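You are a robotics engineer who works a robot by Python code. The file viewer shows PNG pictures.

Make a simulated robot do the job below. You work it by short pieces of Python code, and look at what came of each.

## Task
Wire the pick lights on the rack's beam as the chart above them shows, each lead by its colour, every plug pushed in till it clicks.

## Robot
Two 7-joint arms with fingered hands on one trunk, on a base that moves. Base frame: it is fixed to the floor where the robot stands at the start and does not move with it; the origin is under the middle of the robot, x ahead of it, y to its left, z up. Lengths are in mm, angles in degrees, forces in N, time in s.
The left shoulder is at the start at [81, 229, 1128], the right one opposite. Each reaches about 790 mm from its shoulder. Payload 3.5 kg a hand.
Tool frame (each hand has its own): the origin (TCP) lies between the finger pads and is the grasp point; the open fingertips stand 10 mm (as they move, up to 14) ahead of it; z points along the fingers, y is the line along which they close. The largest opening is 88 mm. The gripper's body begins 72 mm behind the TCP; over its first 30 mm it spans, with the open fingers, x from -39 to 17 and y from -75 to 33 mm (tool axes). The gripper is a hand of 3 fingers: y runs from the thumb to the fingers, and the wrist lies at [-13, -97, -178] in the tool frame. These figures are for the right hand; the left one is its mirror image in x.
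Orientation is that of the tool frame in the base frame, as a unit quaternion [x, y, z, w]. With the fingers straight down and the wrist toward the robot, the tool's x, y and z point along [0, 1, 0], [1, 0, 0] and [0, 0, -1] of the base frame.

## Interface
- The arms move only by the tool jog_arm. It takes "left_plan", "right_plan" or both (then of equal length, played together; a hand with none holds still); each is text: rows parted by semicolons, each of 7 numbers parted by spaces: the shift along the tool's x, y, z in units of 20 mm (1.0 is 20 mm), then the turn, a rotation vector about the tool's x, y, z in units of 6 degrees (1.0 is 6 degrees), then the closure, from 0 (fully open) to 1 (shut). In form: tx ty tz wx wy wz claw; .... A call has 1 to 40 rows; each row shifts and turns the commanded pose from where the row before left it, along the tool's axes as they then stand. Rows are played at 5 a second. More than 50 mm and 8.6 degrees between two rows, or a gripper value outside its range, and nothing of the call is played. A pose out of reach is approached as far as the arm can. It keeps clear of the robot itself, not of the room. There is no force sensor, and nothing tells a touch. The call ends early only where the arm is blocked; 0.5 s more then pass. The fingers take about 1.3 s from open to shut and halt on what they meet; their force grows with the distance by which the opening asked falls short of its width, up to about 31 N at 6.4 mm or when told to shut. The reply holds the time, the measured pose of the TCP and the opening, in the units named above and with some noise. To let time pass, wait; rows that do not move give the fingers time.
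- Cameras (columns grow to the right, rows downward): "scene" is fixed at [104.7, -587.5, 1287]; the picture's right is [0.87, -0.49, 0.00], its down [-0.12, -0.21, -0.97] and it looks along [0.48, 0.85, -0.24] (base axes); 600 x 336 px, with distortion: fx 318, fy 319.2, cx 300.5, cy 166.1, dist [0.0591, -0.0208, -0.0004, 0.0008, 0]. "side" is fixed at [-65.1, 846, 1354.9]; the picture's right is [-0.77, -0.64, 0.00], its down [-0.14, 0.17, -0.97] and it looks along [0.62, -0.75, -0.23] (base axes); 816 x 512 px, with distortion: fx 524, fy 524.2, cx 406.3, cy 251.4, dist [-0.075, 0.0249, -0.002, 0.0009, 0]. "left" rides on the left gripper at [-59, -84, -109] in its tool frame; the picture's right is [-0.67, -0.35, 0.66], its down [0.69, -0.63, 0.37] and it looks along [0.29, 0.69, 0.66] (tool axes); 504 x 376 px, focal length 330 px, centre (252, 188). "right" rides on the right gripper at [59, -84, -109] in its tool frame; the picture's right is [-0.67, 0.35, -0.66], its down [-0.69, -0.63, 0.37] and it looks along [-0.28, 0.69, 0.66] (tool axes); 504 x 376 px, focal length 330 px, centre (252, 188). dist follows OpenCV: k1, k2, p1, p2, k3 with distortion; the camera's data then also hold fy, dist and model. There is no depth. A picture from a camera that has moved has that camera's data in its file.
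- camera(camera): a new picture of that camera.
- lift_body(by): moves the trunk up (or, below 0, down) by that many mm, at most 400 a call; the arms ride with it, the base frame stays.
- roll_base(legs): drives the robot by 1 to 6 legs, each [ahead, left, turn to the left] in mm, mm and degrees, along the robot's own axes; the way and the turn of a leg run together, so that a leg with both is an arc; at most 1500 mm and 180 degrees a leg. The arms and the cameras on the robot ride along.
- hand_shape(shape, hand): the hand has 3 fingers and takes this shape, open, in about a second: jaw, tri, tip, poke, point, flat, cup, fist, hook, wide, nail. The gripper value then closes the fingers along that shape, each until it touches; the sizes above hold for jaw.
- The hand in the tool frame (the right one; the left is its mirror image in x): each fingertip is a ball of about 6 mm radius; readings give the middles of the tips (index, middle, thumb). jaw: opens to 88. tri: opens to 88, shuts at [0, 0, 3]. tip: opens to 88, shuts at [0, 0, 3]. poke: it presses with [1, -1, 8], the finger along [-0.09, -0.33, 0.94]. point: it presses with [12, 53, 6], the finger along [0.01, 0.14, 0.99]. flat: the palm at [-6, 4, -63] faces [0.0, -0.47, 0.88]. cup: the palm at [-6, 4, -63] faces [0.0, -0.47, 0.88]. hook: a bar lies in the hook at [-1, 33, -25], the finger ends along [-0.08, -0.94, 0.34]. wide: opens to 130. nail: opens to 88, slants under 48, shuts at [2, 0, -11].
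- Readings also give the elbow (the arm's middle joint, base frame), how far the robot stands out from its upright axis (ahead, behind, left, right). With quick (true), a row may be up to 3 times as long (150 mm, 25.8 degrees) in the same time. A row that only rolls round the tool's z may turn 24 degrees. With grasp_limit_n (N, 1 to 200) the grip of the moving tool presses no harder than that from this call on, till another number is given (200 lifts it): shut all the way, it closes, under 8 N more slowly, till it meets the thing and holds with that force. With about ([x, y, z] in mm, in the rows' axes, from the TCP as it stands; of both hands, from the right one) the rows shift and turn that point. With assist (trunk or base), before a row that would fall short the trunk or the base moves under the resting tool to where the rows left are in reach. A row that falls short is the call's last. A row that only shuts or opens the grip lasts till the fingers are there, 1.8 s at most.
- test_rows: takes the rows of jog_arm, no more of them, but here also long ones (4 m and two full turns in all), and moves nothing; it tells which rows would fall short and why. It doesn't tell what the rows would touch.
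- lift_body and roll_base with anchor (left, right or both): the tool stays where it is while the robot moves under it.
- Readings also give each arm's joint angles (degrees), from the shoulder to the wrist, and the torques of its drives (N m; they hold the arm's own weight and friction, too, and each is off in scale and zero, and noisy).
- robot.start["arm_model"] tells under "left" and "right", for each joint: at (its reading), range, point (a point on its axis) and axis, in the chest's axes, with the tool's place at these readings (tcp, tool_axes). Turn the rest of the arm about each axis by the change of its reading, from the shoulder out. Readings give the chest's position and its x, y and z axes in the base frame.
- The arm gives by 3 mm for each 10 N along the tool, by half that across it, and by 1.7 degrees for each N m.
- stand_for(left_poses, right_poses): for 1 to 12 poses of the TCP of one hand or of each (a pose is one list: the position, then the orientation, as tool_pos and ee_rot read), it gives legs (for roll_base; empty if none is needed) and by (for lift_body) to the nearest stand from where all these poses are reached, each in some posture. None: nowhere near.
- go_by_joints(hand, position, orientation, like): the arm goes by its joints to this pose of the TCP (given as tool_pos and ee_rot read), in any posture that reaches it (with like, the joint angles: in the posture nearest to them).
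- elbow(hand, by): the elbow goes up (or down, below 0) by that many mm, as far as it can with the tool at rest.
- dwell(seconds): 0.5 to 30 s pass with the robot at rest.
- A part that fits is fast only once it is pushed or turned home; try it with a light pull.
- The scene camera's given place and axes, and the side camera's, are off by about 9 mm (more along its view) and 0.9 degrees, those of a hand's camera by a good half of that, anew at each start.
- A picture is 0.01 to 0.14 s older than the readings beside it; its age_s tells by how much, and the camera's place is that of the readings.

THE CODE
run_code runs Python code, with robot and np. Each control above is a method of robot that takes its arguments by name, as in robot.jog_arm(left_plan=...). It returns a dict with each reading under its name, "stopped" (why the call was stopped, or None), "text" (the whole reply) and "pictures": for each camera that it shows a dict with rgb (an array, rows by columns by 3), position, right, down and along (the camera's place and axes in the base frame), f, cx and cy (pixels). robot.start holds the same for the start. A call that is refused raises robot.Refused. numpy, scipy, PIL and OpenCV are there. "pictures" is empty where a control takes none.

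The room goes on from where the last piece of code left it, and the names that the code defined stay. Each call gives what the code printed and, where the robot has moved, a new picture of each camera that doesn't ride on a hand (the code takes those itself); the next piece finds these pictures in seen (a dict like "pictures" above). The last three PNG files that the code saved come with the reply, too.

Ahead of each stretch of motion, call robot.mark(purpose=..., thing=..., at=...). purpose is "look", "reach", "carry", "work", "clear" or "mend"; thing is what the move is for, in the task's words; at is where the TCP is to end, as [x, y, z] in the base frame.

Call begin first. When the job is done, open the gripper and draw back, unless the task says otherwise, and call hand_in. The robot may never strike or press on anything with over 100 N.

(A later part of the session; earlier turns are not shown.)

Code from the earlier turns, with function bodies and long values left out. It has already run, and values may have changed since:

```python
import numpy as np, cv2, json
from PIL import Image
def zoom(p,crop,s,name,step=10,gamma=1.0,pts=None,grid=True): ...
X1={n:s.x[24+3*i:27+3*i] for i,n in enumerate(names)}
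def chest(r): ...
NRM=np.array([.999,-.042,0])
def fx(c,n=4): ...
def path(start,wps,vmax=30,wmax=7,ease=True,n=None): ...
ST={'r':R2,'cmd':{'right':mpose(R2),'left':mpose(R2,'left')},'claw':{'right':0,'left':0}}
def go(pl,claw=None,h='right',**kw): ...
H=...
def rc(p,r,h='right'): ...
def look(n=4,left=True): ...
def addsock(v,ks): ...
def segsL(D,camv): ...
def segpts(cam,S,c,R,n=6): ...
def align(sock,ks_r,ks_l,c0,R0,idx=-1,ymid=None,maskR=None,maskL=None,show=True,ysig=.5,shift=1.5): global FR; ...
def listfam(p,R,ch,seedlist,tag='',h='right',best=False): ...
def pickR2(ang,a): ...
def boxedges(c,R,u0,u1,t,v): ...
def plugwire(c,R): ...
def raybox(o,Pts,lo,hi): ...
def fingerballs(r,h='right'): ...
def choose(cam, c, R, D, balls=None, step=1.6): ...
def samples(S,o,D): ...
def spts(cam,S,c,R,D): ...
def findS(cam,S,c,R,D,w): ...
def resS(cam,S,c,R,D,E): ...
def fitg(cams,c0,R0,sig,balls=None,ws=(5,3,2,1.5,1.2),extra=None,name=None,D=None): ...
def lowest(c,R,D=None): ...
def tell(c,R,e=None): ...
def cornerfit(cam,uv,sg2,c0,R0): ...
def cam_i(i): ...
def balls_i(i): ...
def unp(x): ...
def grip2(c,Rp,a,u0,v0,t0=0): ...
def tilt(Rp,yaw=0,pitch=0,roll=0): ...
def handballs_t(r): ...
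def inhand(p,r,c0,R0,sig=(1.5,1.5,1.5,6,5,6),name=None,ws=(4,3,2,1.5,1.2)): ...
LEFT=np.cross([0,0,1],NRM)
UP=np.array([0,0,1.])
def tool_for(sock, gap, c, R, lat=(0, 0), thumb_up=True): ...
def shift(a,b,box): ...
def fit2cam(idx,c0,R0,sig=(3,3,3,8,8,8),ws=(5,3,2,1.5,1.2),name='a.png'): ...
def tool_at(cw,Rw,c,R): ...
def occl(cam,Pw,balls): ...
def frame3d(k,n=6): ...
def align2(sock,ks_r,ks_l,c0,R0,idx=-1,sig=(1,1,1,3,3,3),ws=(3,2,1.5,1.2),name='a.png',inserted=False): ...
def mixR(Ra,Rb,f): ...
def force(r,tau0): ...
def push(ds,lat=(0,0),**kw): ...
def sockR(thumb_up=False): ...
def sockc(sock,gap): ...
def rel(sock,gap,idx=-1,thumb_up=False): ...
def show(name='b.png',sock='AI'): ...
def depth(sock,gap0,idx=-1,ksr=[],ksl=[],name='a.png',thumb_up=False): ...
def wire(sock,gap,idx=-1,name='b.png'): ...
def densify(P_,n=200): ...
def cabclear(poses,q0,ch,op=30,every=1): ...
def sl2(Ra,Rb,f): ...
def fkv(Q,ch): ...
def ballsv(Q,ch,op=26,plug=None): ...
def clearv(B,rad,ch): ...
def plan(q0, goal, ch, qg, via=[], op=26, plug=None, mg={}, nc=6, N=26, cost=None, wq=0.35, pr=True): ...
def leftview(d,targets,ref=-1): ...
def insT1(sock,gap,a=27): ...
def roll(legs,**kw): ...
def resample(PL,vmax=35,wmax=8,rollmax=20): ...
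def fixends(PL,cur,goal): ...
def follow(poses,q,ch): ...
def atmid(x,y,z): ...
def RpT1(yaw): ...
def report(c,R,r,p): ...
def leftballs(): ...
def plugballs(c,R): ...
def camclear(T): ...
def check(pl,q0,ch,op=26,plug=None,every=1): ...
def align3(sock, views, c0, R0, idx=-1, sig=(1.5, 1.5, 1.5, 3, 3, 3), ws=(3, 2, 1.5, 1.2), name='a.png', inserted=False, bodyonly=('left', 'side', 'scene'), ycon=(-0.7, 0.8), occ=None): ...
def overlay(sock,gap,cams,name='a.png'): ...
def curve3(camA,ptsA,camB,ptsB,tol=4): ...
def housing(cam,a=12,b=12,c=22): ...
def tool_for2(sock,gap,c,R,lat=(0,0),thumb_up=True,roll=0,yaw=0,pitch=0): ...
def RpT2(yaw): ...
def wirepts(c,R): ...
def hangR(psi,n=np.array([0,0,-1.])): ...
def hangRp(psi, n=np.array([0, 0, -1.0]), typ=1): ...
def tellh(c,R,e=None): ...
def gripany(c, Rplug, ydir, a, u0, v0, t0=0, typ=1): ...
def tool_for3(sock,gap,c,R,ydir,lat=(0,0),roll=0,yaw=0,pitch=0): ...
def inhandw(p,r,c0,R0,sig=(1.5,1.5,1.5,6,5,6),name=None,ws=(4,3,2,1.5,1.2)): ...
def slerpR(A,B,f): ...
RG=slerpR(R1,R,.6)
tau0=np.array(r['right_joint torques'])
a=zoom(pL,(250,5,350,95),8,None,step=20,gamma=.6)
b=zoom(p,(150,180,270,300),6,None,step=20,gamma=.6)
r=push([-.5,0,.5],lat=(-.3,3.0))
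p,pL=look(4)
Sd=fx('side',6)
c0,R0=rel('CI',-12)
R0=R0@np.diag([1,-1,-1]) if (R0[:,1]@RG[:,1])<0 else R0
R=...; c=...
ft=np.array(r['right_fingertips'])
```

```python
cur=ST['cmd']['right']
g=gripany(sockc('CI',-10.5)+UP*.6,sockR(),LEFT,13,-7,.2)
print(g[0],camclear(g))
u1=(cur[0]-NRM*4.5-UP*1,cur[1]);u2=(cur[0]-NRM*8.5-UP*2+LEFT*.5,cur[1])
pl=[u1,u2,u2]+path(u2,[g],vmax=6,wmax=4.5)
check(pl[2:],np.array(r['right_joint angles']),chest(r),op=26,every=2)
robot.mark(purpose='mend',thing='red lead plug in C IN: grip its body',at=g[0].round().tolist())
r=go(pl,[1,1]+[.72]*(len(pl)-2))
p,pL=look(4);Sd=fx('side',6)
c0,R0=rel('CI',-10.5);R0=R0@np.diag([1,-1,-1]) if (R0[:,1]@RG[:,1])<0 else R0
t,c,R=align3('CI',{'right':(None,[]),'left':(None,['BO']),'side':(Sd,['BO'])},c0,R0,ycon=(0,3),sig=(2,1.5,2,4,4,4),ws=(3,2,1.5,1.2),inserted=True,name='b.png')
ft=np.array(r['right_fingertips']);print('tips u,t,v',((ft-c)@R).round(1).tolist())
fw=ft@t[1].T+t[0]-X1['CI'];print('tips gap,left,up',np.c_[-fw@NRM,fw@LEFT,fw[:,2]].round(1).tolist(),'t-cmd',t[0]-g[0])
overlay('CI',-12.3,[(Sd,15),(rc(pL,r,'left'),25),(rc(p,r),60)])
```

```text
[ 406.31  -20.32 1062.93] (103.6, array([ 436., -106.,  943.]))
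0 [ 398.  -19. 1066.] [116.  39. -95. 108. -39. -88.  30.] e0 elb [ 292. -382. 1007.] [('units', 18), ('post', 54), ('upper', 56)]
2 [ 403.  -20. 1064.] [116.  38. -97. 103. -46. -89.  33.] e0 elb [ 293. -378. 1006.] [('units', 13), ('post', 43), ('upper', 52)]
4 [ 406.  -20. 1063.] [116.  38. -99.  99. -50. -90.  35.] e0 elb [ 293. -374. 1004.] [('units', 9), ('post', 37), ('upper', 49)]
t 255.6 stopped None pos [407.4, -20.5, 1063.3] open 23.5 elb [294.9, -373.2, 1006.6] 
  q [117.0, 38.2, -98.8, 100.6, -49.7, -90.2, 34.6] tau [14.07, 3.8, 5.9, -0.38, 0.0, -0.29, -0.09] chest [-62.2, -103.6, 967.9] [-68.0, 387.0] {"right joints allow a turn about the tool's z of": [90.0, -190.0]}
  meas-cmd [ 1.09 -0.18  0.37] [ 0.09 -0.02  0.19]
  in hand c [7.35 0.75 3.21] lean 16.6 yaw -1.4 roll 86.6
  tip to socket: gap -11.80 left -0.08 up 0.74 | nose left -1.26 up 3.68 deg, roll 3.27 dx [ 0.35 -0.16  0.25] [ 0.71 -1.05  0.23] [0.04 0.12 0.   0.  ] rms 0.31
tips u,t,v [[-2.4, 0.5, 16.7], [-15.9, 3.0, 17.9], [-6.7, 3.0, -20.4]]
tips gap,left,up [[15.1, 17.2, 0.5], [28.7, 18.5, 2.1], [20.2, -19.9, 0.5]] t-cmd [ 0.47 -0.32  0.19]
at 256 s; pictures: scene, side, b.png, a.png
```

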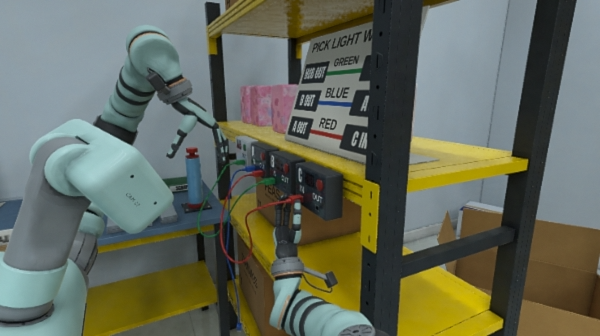

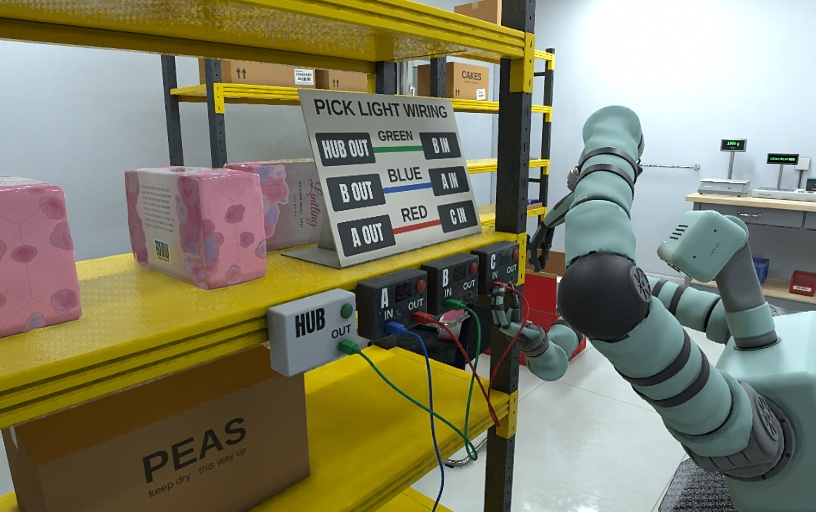

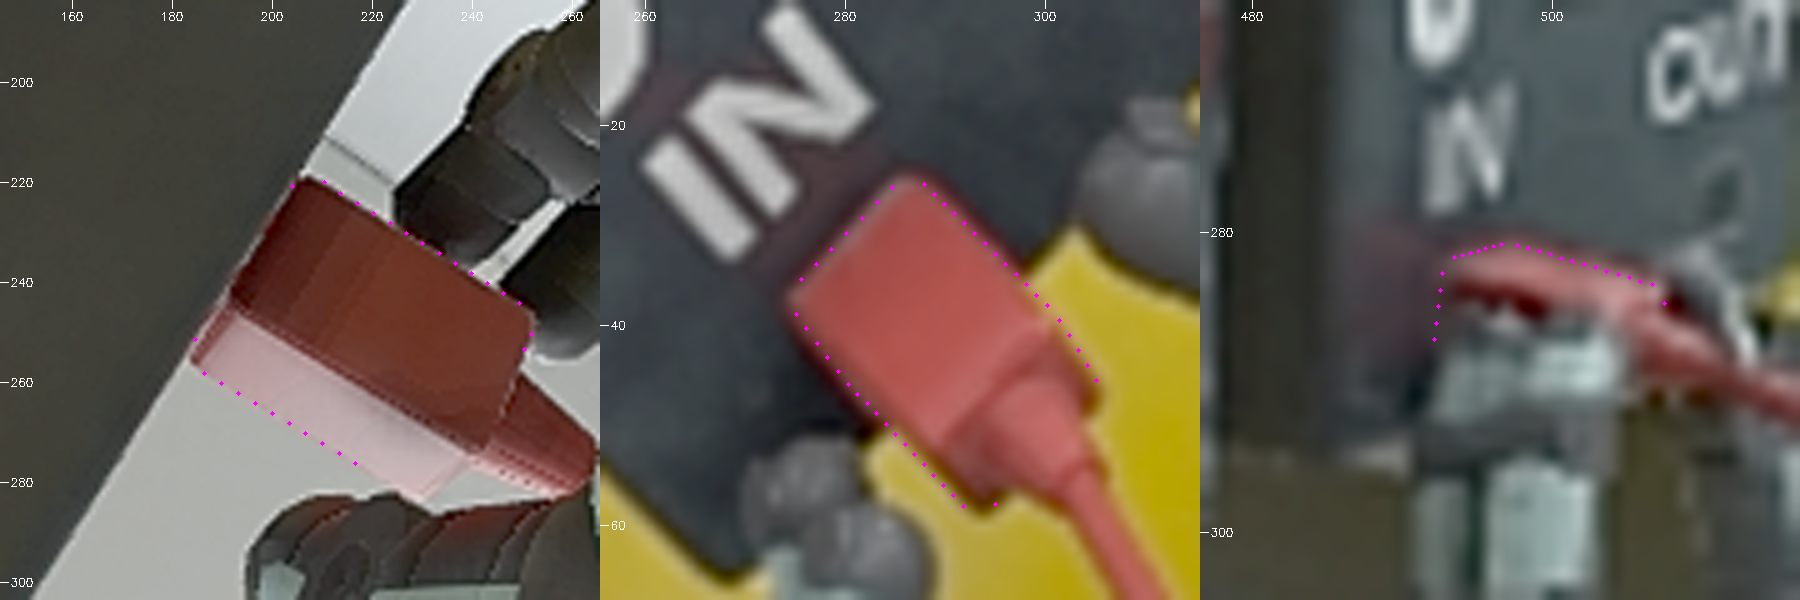

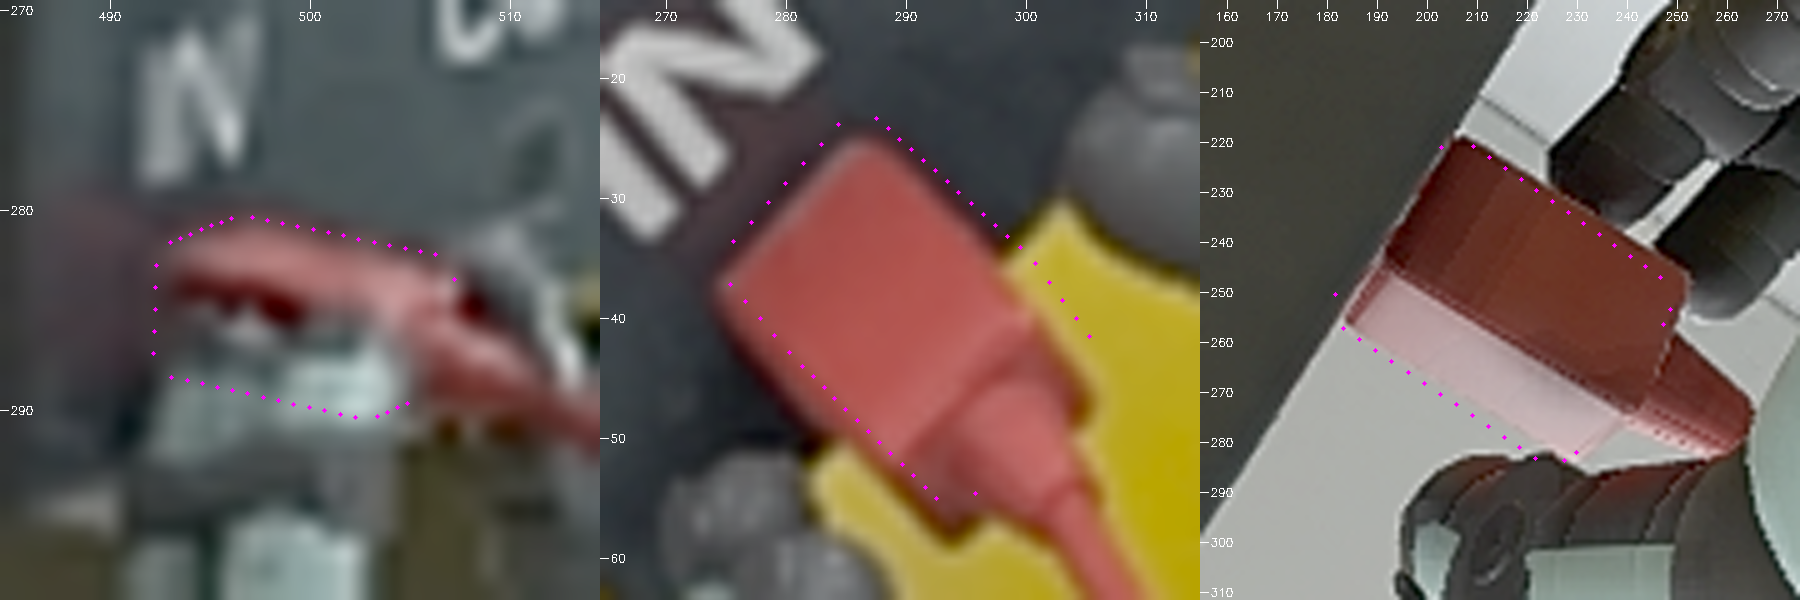

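```python
cur=ST['cmd']['right'];g=(cur[0]-UP*1.4+LEFT*.4+NRM*.5,cur[1]);tau0=np.array(r['right_joint torques'])
robot.mark(purpose='work',thing='red lead plug into C IN',at=(g[0]+NRM*2).round().tolist())
r=go([g,g],[.76,1],grasp_limit_n=22)
print('F',force(r,tau0),r['right_fingertips'])
r=push([2,4.5,7,8.5],lat=(0,1.8))
p,pL=look(4);Sd=fx('side',6)
print('F',force(r,tau0),r['right_fingertips'])
c0,R0=rel('CI',-12);R0=R0@np.diag([1,-1,-1]) if (R0[:,1]@RG[:,1])<0 else R0
t,c,R=align3('CI',{'right':(None,[]),'left':(None,['BO']),'side':(Sd,['BO'])},c0,R0,ycon=(0,3),sig=(2,1.5,2,4,4,4),ws=(3,2,1.5,1.2),inserted=True,name='b.png')
ft=np.array(r['right_fingertips']);print('tips u,t,v',((ft-c)@R).round(1).tolist())
overlay('CI',-12.3,[(Sd,15),(rc(pL,r,'left'),25),(rc(p,r),60)])
```

```text
t 256.7 stopped None pos [407.3, -19.3, 1060.4] open 11.0 elb [294.3, -376.2, 1009.3] 
  q [116.8, 38.0, -98.8, 100.5, -49.8, -90.3, 34.5] tau [14.39, 3.91, 5.93, -0.95, -0.04, -0.31, 0.02] chest [-62.4, -103.6, 968.0] [-68.0, 387.0] {"right joints allow a turn about the tool's z of": [90.0, -180.0]}
  meas-cmd [ 0.47  0.64 -1.13] [0.1  0.1  0.19]
F [0.55 0.24 0.57] [[5.7, 13.4, 3.0], [-8.8, 12.0, 4.3], [0.0, -13.4, 2.6]]
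t 258.4 stopped None pos [408.8, -19.0, 1061.7] open 8.8 elb [294.8, -373.2, 1005.7] 
  q [116.5, 37.6, -98.7, 98.5, -51.0, -89.7, 36.4] tau [12.3, 9.25, 5.53, -6.17, 3.28, 1.06, 0.35] chest [-65.7, -101.7, 968.1] [-68.0, 387.0] {"right joints allow a turn about the tool's z of": [90.0, -180.0]}
  meas-cmd [-6.52  1.29 -1.63] [ 0.04 -0.37  0.77]
F [17.32 -0.35  2.41] [[2.5, 11.6, 3.2], [-9.7, 10.0, 3.8], [-2.0, -10.1, 2.0]]
  in hand c [4.96 0.79 4.03] lean 14.7 yaw -5.5 roll 83.3
  tip to socket: gap -10.80 left 0.16 up 1.54 | nose left -4.69 up 2.05 deg, roll 4.10 dx [ 0.19 -0.49  1.11] [ 0.48 -1.06 -0.01] [0.06 0.14 0.   0.  ] rms 0.47
tips u,t,v [[-3.6, -0.9, 10.5], [-15.0, 3.0, 8.0], [-6.2, 0.6, -11.5]]
at 258 s; pictures: scene, side, b.png, a.png
```

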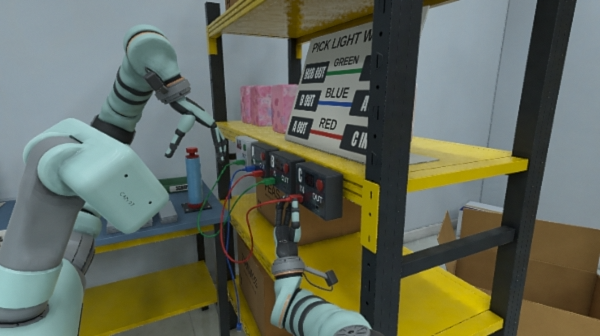

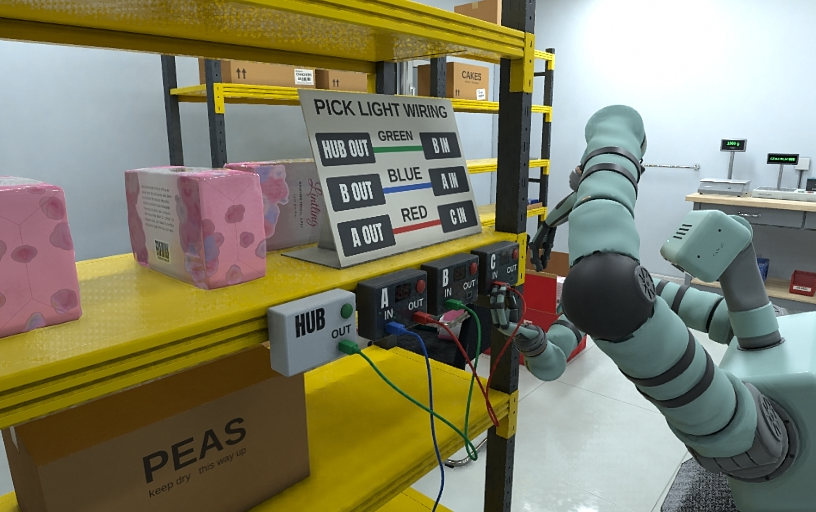

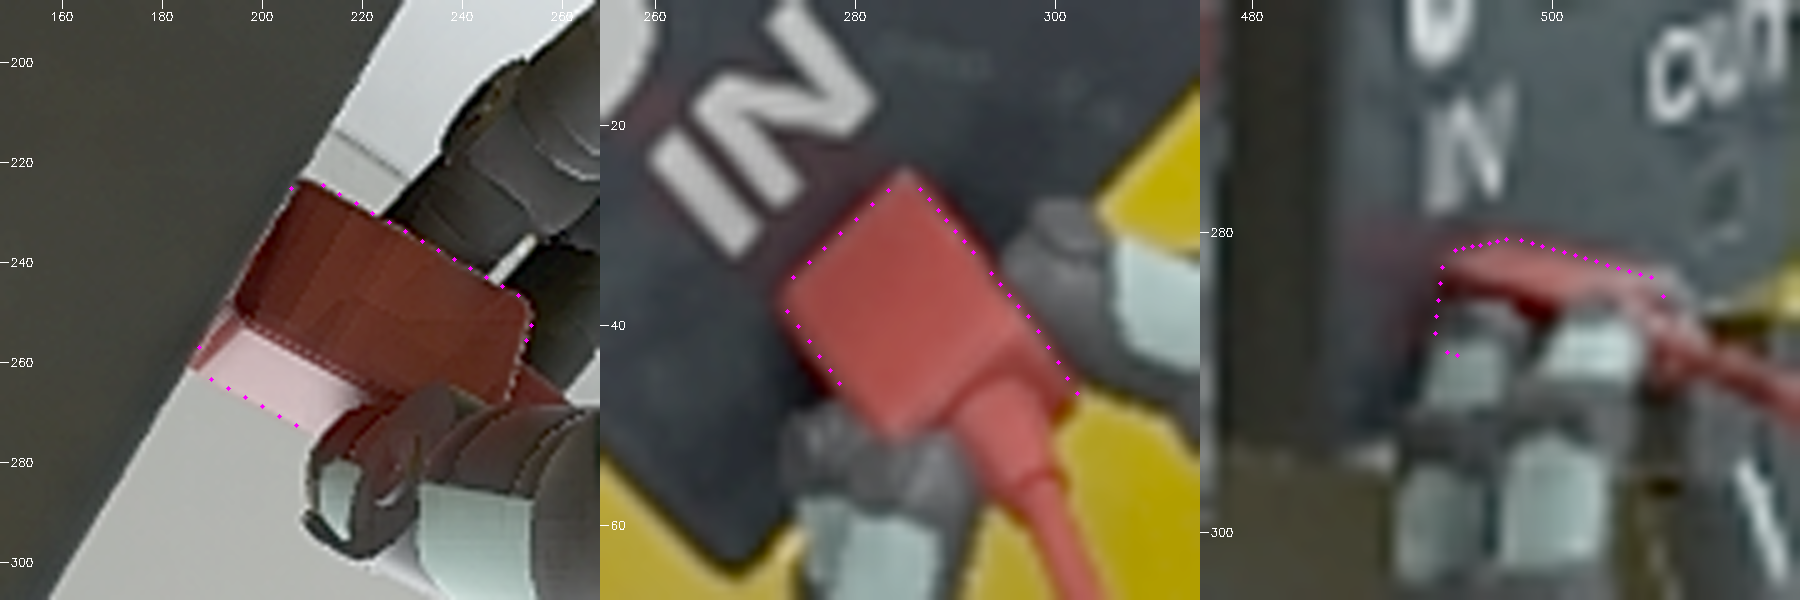

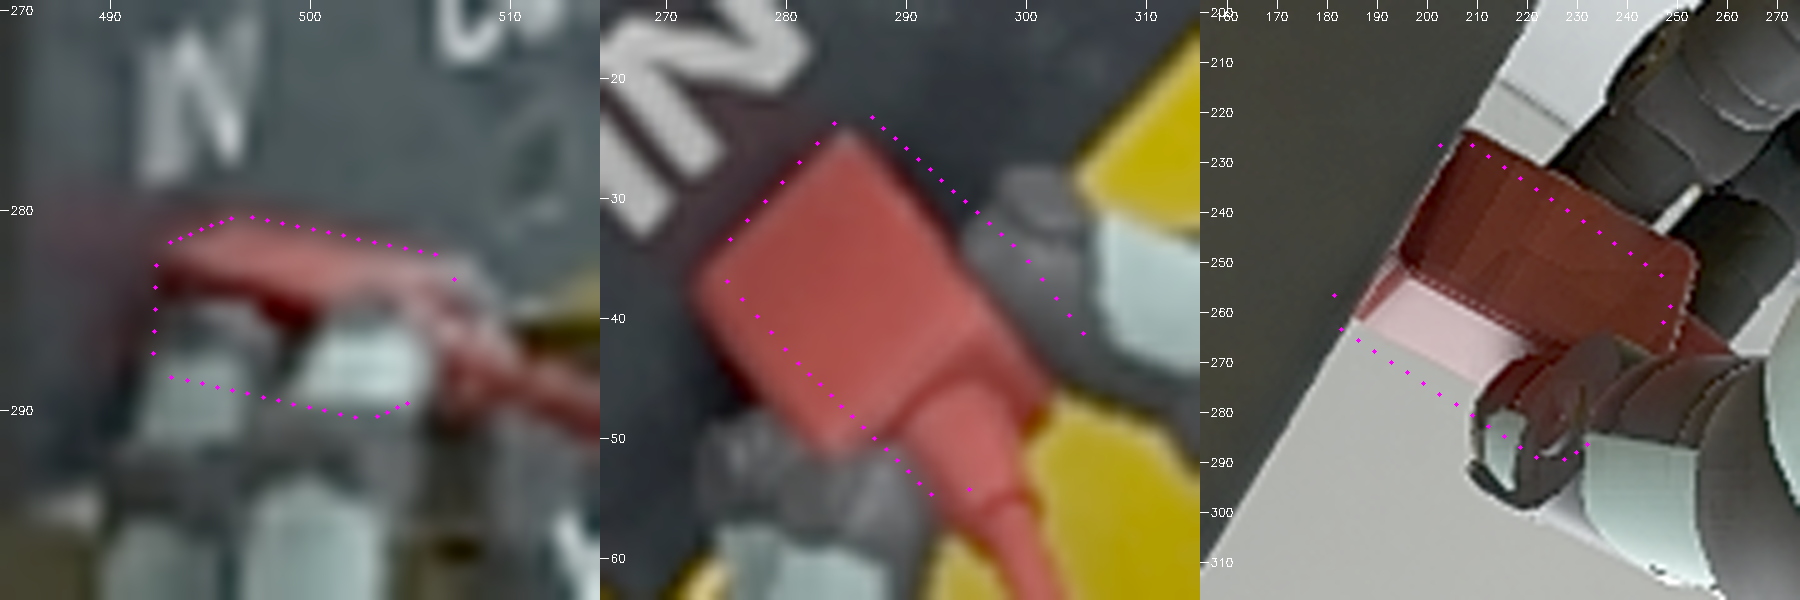

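```python
r=push([0,.3,.8],lat=(-4,-.3))
p,pL=look(4);Sd=fx('side',6)
print('F',force(r,tau0),r['right_fingertips'])
c0,R0=rel('CI',-12);R0=R0@np.diag([1,-1,-1]) if (R0[:,1]@RG[:,1])<0 else R0
t,c,R=align3('CI',{'right':(None,[]),'left':(None,['BO']),'side':(Sd,['BO'])},c0,R0,ycon=(0,3),sig=(2,1.5,2,4,4,4),ws=(3,2,1.5,1.2),inserted=True,name='b.png')
ft=np.array(r['right_fingertips']);print('tips u,t,v',((ft-c)@R).round(1).tolist())
overlay('CI',-12.3,[(Sd,15),(rc(pL,r,'left'),25),(rc(p,r),60)])
```

```text
t 259.3 stopped None pos [408.7, -20.3, 1064.5] open 9.4 elb [292.5, -377.7, 1005.6] 
  q [116.5, 38.2, -98.7, 99.0, -51.3, -89.6, 36.4] tau [10.56, 11.19, 5.22, -6.48, 3.62, 0.62, 0.33] chest [-66.2, -101.7, 967.9] [-68.0, 387.0] {"right joints allow a turn about the tool's z of": [90.0, -180.0]}
  meas-cmd [-7.25  4.02  1.47] [-0.08 -0.37  0.78]
F [17.79 -5.64  0.75] [[1.4, 13.3, 3.2], [-10.2, 10.7, 2.8], [-2.2, -9.4, 2.6]]
  in hand c [4.39 1.65 3.75] lean 13.7 yaw -3.9 roll 85.4
  tip to socket: gap -11.36 left -0.18 up 0.93 | nose left -3.07 up 1.07 deg, roll 2.54 dx [ 0.49 -0.88  0.32] [ 0.76 -0.74  0.06] [0.02 0.17 0.   0.  ] rms 0.39
tips u,t,v [[-3.8, -0.3, 11.4], [-15.0, 2.2, 8.2], [-5.9, 1.0, -11.4]]
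at 259 s; pictures: scene, side, b.png, a.png
```

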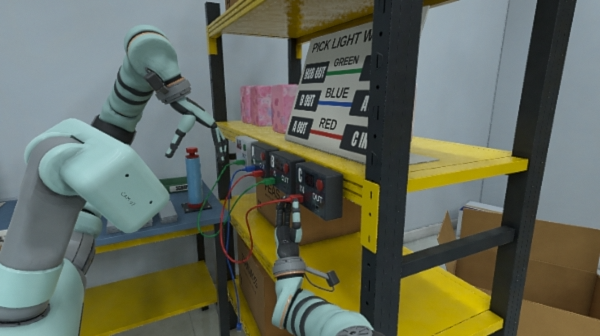

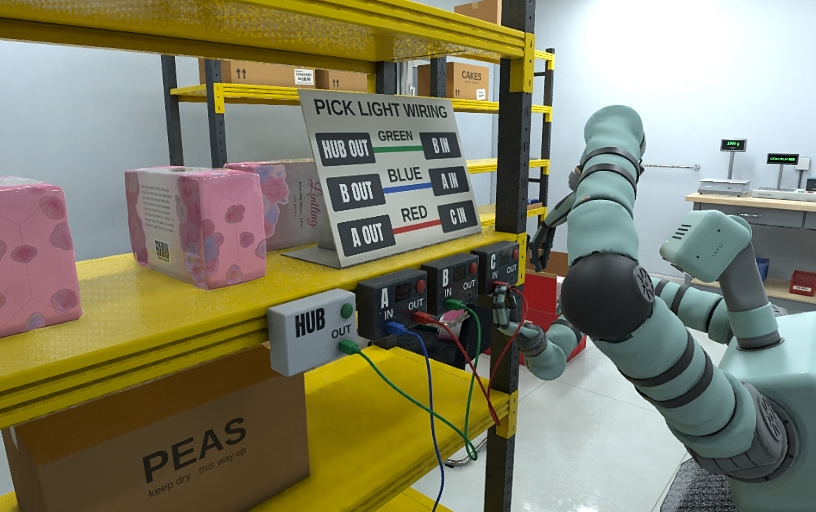

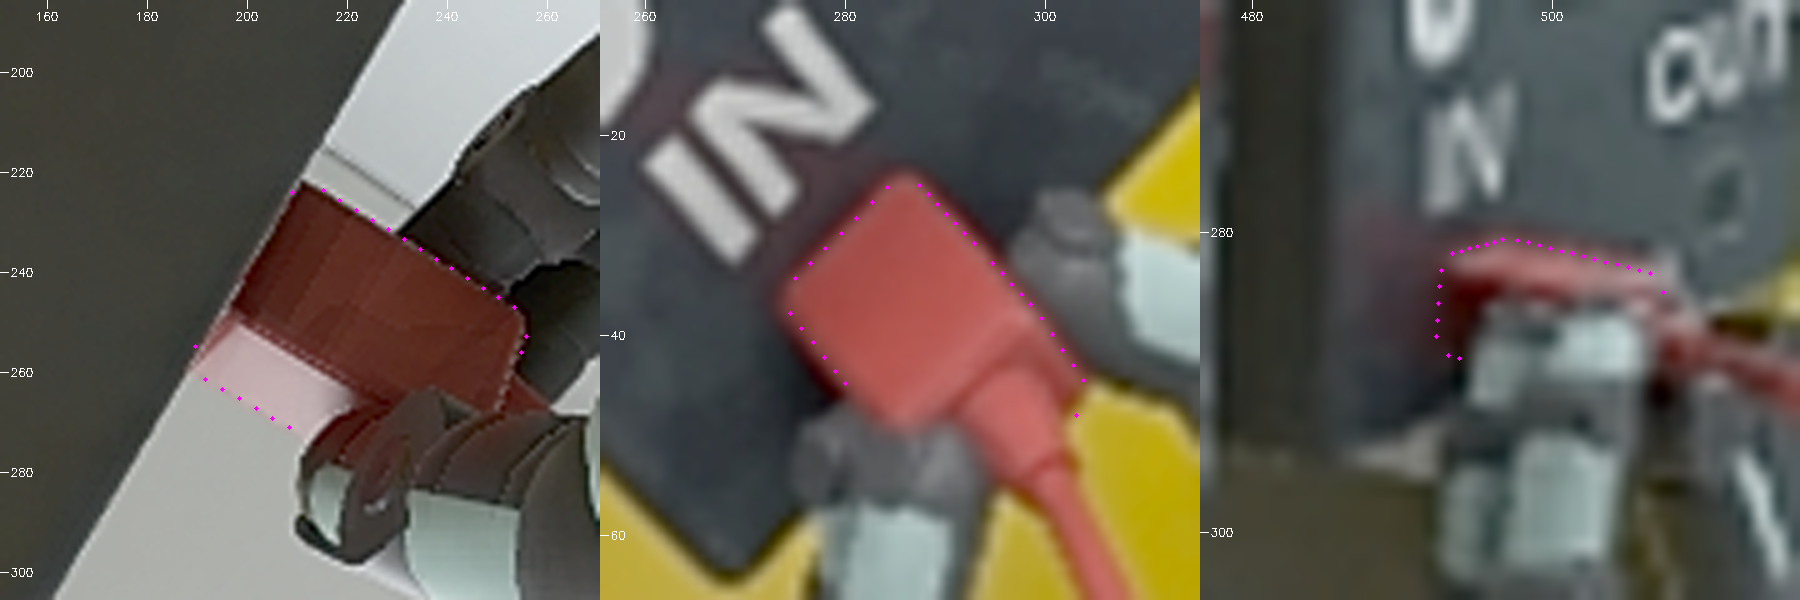

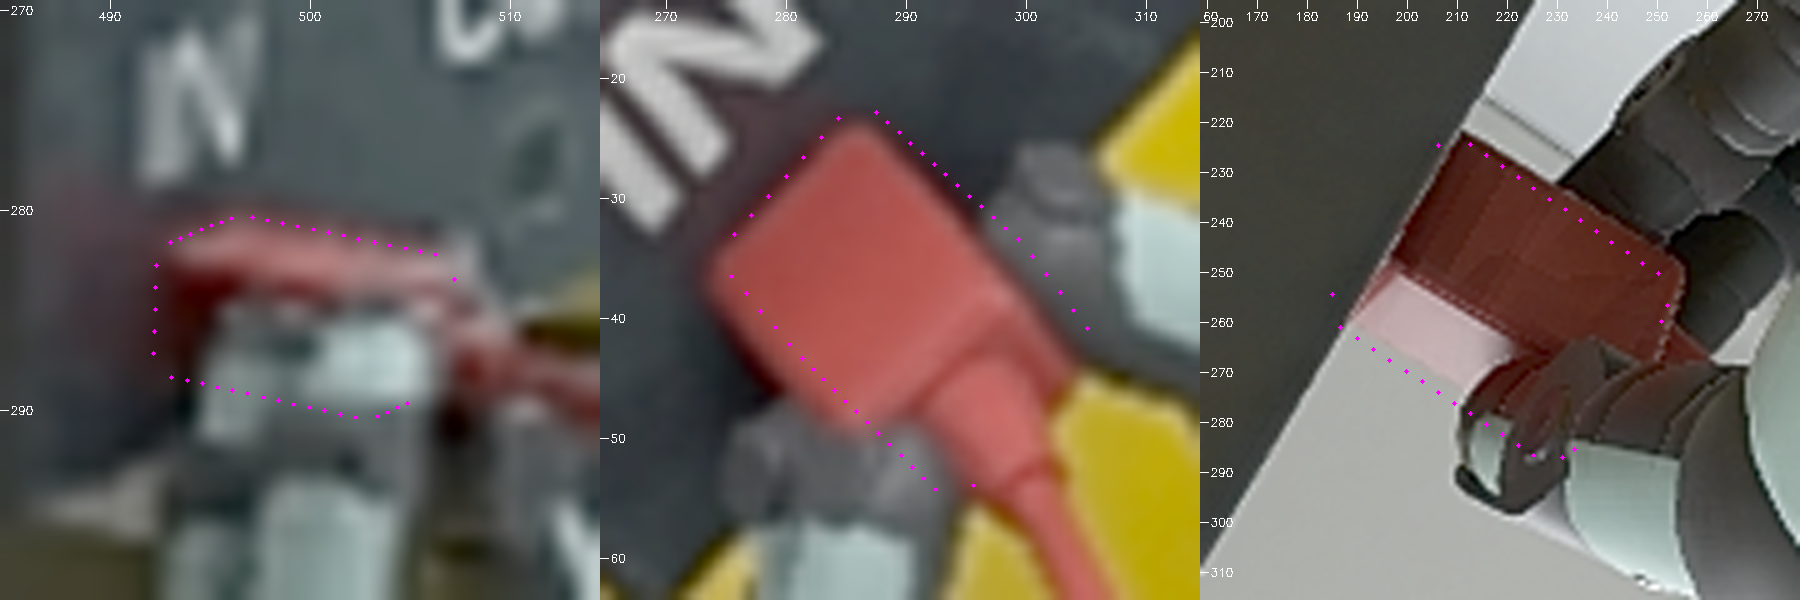

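```python
r=push([.3,.7,1],lat=(-3,0))
p,pL=look(4);Sd=fx('side',6)
print('F',force(r,tau0),r['right_fingertips'])
c0,R0=rel('CI',-12);R0=R0@np.diag([1,-1,-1]) if (R0[:,1]@RG[:,1])<0 else R0
t,c,R=align3('CI',{'right':(None,[]),'left':(None,['BO']),'side':(Sd,['BO'])},c0,R0,ycon=(0,3),sig=(2,1.5,2,4,4,4),ws=(3,2,1.5,1.2),inserted=True,name='b.png')
ft=np.array(r['right_fingertips']);print('tips u,t,v',((ft-c)@R).round(1).tolist())
overlay('CI',-12.3,[(Sd,15),(rc(pL,r,'left'),25),(rc(p,r),60)])
```

```text
t 260.1 stopped None pos [410.0, -22.1, 1063.7] open 9.2 elb [293.1, -376.9, 1006.4] 
  q [116.4, 38.6, -98.8, 99.2, -51.6, -89.6, 36.7] tau [10.24, 12.34, 5.26, -7.52, 4.16, 0.69, 0.36] chest [-66.5, -101.6, 967.9] [-68.0, 387.0] {"right joints allow a turn about the tool's z of": [90.0, -190.0]}
  meas-cmd [-6.83  5.26  0.67] [-0.08 -0.48  0.78]
F [20.39 -6.75  1.28] [[1.4, 13.3, 3.2], [-10.2, 10.7, 2.8], [-0.8, -8.7, 1.3]]
  in hand c [5.08 2.24 3.47] lean 13.8 yaw -0.7 roll 87.3
  tip to socket: gap -11.85 left -0.06 up 1.03 | nose left 0.13 up 1.24 deg, roll 2.54 dx [ 0.16 -0.53  0.91] [ 0.73 -0.65  0.12] [0.04 0.14 0.   0.  ] rms 0.34
tips u,t,v [[-3.8, 0.1, 11.0], [-15.1, 2.6, 8.4], [-6.1, -0.2, -11.0]]
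at 260 s; pictures: scene, side, b.png, a.png
```

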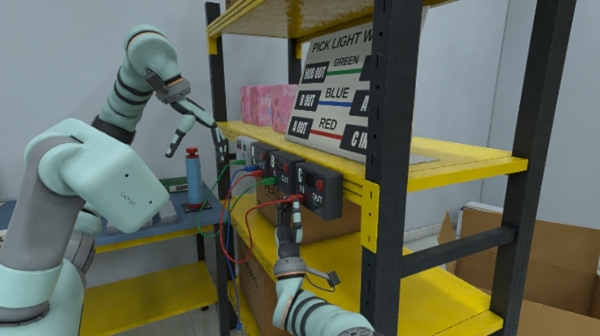

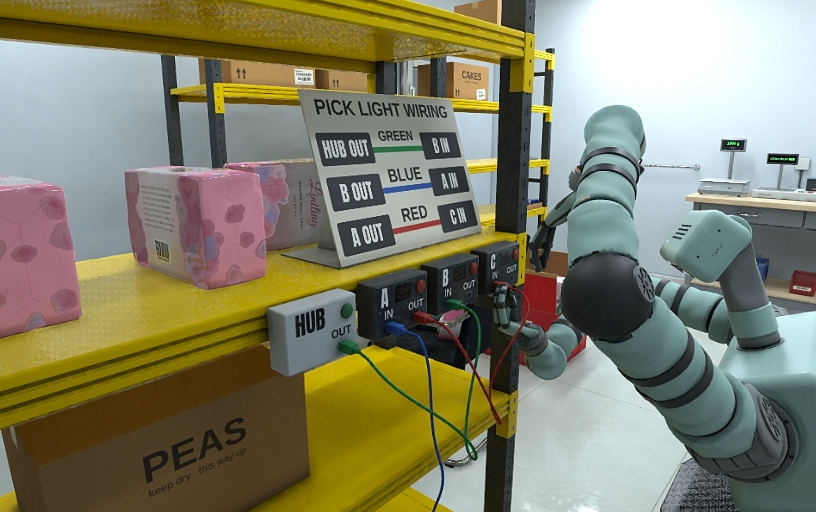

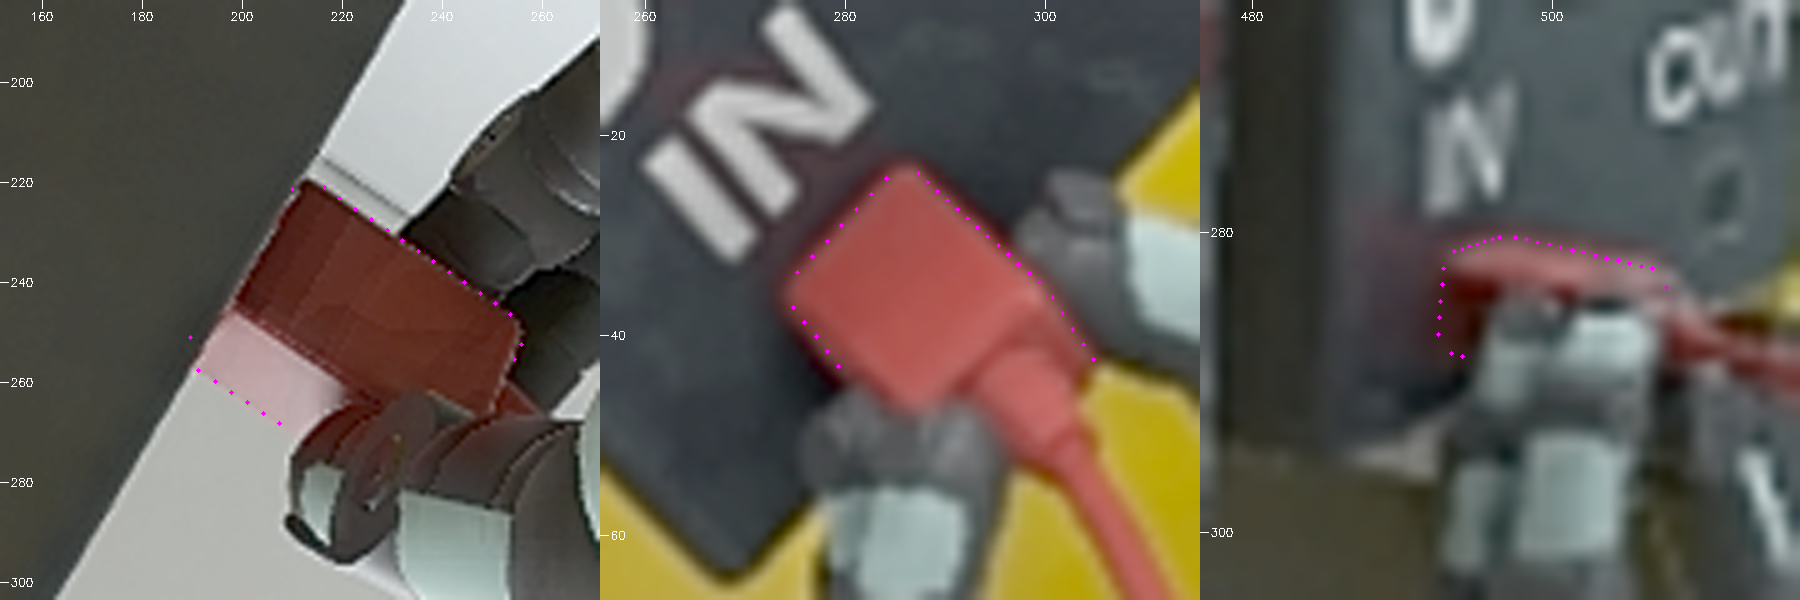

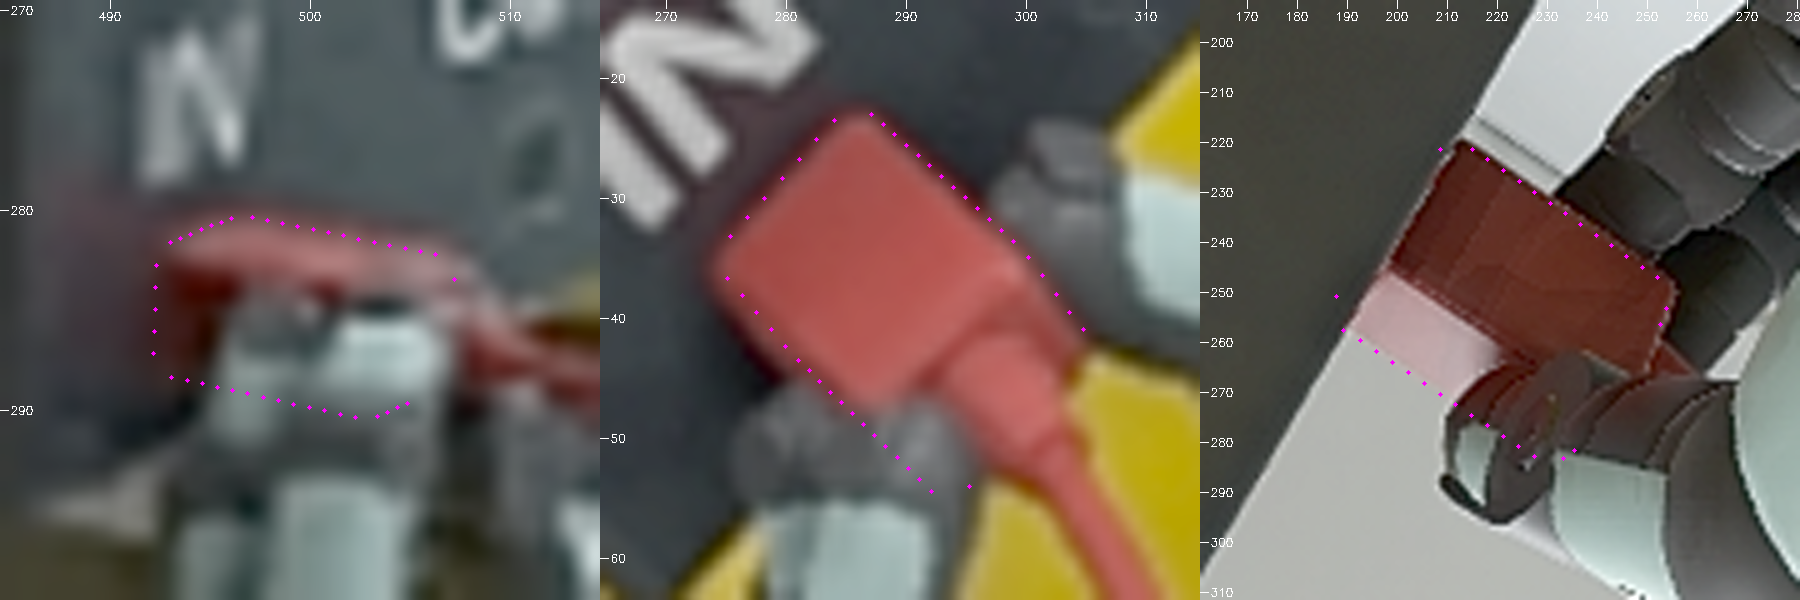

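```python
pLh,ph=pL,p
r=push([-4.5,-9.5,-13,-14.5],lat=(6.5,-.8))
p,pL=look(4);Sd=fx('side',6)
print('F',force(r,tau0),r['right_fingertips'])
c0,R0=rel('CI',-12);R0=R0@np.diag([1,-1,-1]) if (R0[:,1]@RG[:,1])<0 else R0
t,c,R=align3('CI',{'right':(None,[]),'left':(None,['BO']),'side':(Sd,['BO'])},c0,R0,ycon=(0,3),sig=(2,1.5,2,4,4,4),ws=(3,2,1.5,1.2),inserted=True,name='b.png')
ft=np.array(r['right_fingertips']);print('tips u,t,v',((ft-c)@R).round(1).tolist())
overlay('CI',-12.3,[(Sd,15),(rc(pL,r,'left'),25),(rc(p,r),60)])
```

```text
t 261.2 stopped None pos [406.2, -22.4, 1063.6] open 8.8 elb [294.2, -375.6, 1006.3] 
  q [116.5, 38.5, -98.1, 101.3, -49.9, -89.5, 33.4] tau [14.75, 0.28, 5.75, 1.8, -1.33, -0.59, -0.17] chest [-60.8, -102.1, 968.2] [-68.0, 387.0] {"right joints allow a turn about the tool's z of": [90.0, -190.0]}
  meas-cmd [ 3.59 -2.14  1.37] [-0.03  0.21  0.09]
F [-7.04  2.16 -1.43] [[1.4, 13.3, 3.2], [-9.2, 9.9, 2.8], [0.9, -9.2, 2.3]]
  in hand c [7.54 1.69 4.11] lean 16.4 yaw 0.2 roll 86.0
  tip to socket: gap -11.72 left -0.06 up 1.11 | nose left 0.26 up 3.21 deg, roll 3.96 dx [ 0.35 -0.37  0.33] [ 1.03 -0.36  0.12] [0.03 0.14 0.   0.  ] rms 0.29
tips u,t,v [[-6.1, 0.0, 11.7], [-16.4, 2.9, 8.5], [-6.9, 0.9, -10.8]]
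at 261 s; pictures: scene, side, b.png, a.png
```

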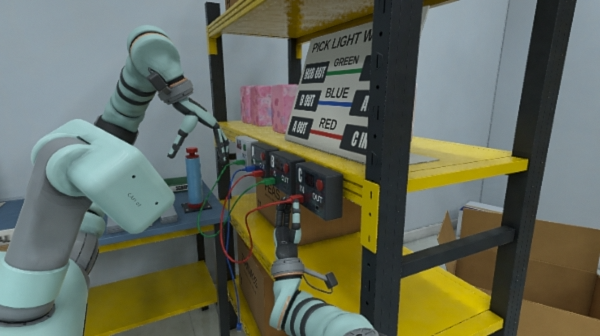

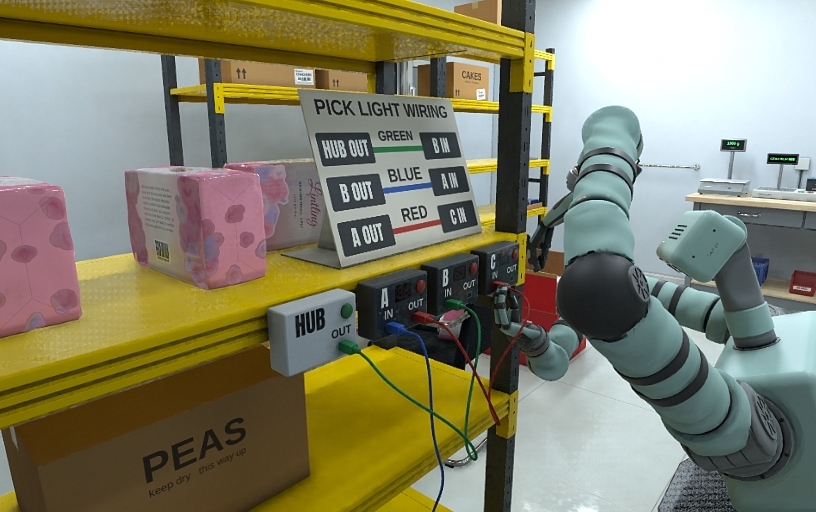

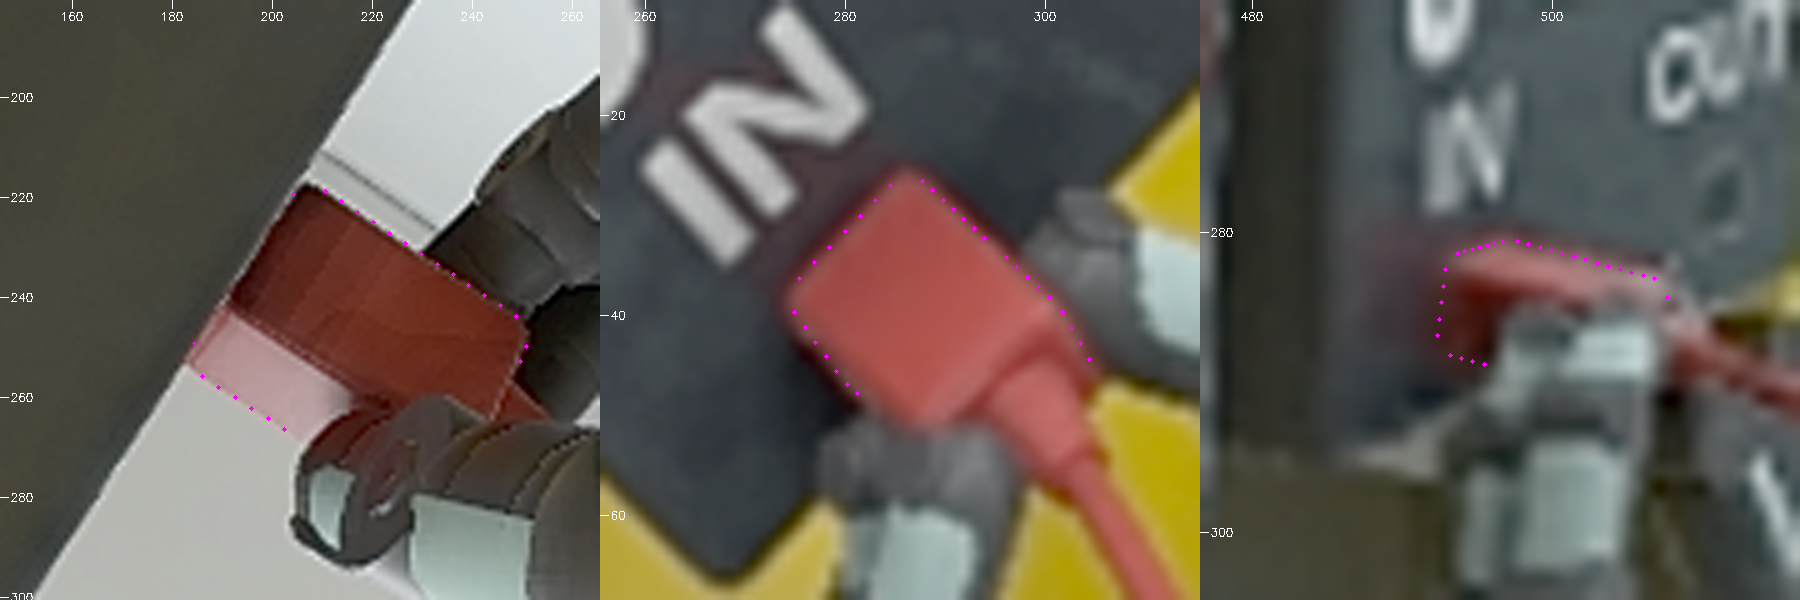

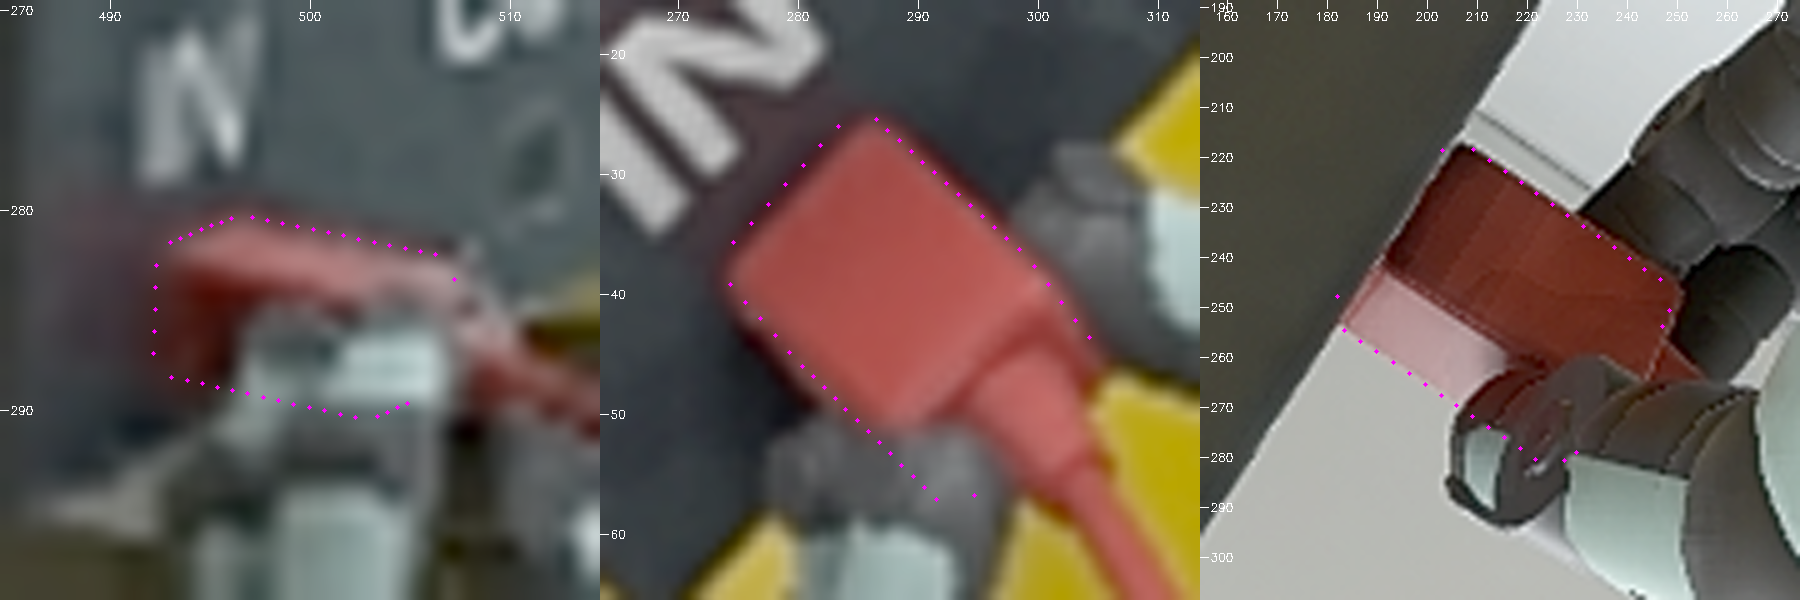

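```python
r=push([-1.2,-2],lat=(-1.5,1.2))
p,pL=look(4);Sd=fx('side',6)
print('F',force(r,tau0),r['right_fingertips'])
c0,R0=rel('CI',-12);R0=R0@np.diag([1,-1,-1]) if (R0[:,1]@RG[:,1])<0 else R0
t,c,R=align3('CI',{'right':(None,[]),'left':(None,['BO']),'side':(Sd,['BO'])},c0,R0,ycon=(0,3),sig=(2,1.5,2,4,4,4),ws=(3,2,1.5,1.2),inserted=True,name='b.png')
ft=np.array(r['right_fingertips']);print('tips u,t,v',((ft-c)@R).round(1).tolist())
Image.fromarray(np.hstack([zoom(q,(255,5,325,75),9,None,step=20,gamma=.6) for q in (pLh,H[-2][2],pL)])).save('a.png')
```

```text
t 261.9 stopped None pos [404.3, -22.1, 1063.7] open 8.7 elb [292.9, -376.9, 1007.0] 
  q [116.6, 38.8, -98.0, 102.1, -49.6, -89.5, 32.9] tau [15.66, 0.48, 6.64, 2.37, -2.03, -1.1, -0.27] chest [-60.4, -101.7, 968.2] [-68.0, 387.0] {"right joints allow a turn about the tool's z of": [90.0, -200.0]}
  meas-cmd [ 3.75 -0.42  0.27] [-0.02  0.33  0.09]
F [-9.84  0.83  0.11] [[1.4, 13.3, 3.2], [-9.2, 9.9, 2.8], [0.9, -9.2, 2.3]]
  in hand c [8.6  1.66 3.77] lean 15.3 yaw 0.8 roll 85.4
  tip to socket: gap -11.22 left 0.20 up 0.82 | nose left 0.78 up 1.99 deg, roll 4.40 dx [ 0.64 -0.54  1.14] [0.44 0.15 0.11] [0.06 0.13 0.   0.  ] rms 0.31
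tips u,t,v [[-6.9, 0.4, 11.8], [-17.3, 3.1, 8.8], [-8.0, 1.4, -10.7]]
at 262 s; pictures: scene, side, b.png, a.png
```

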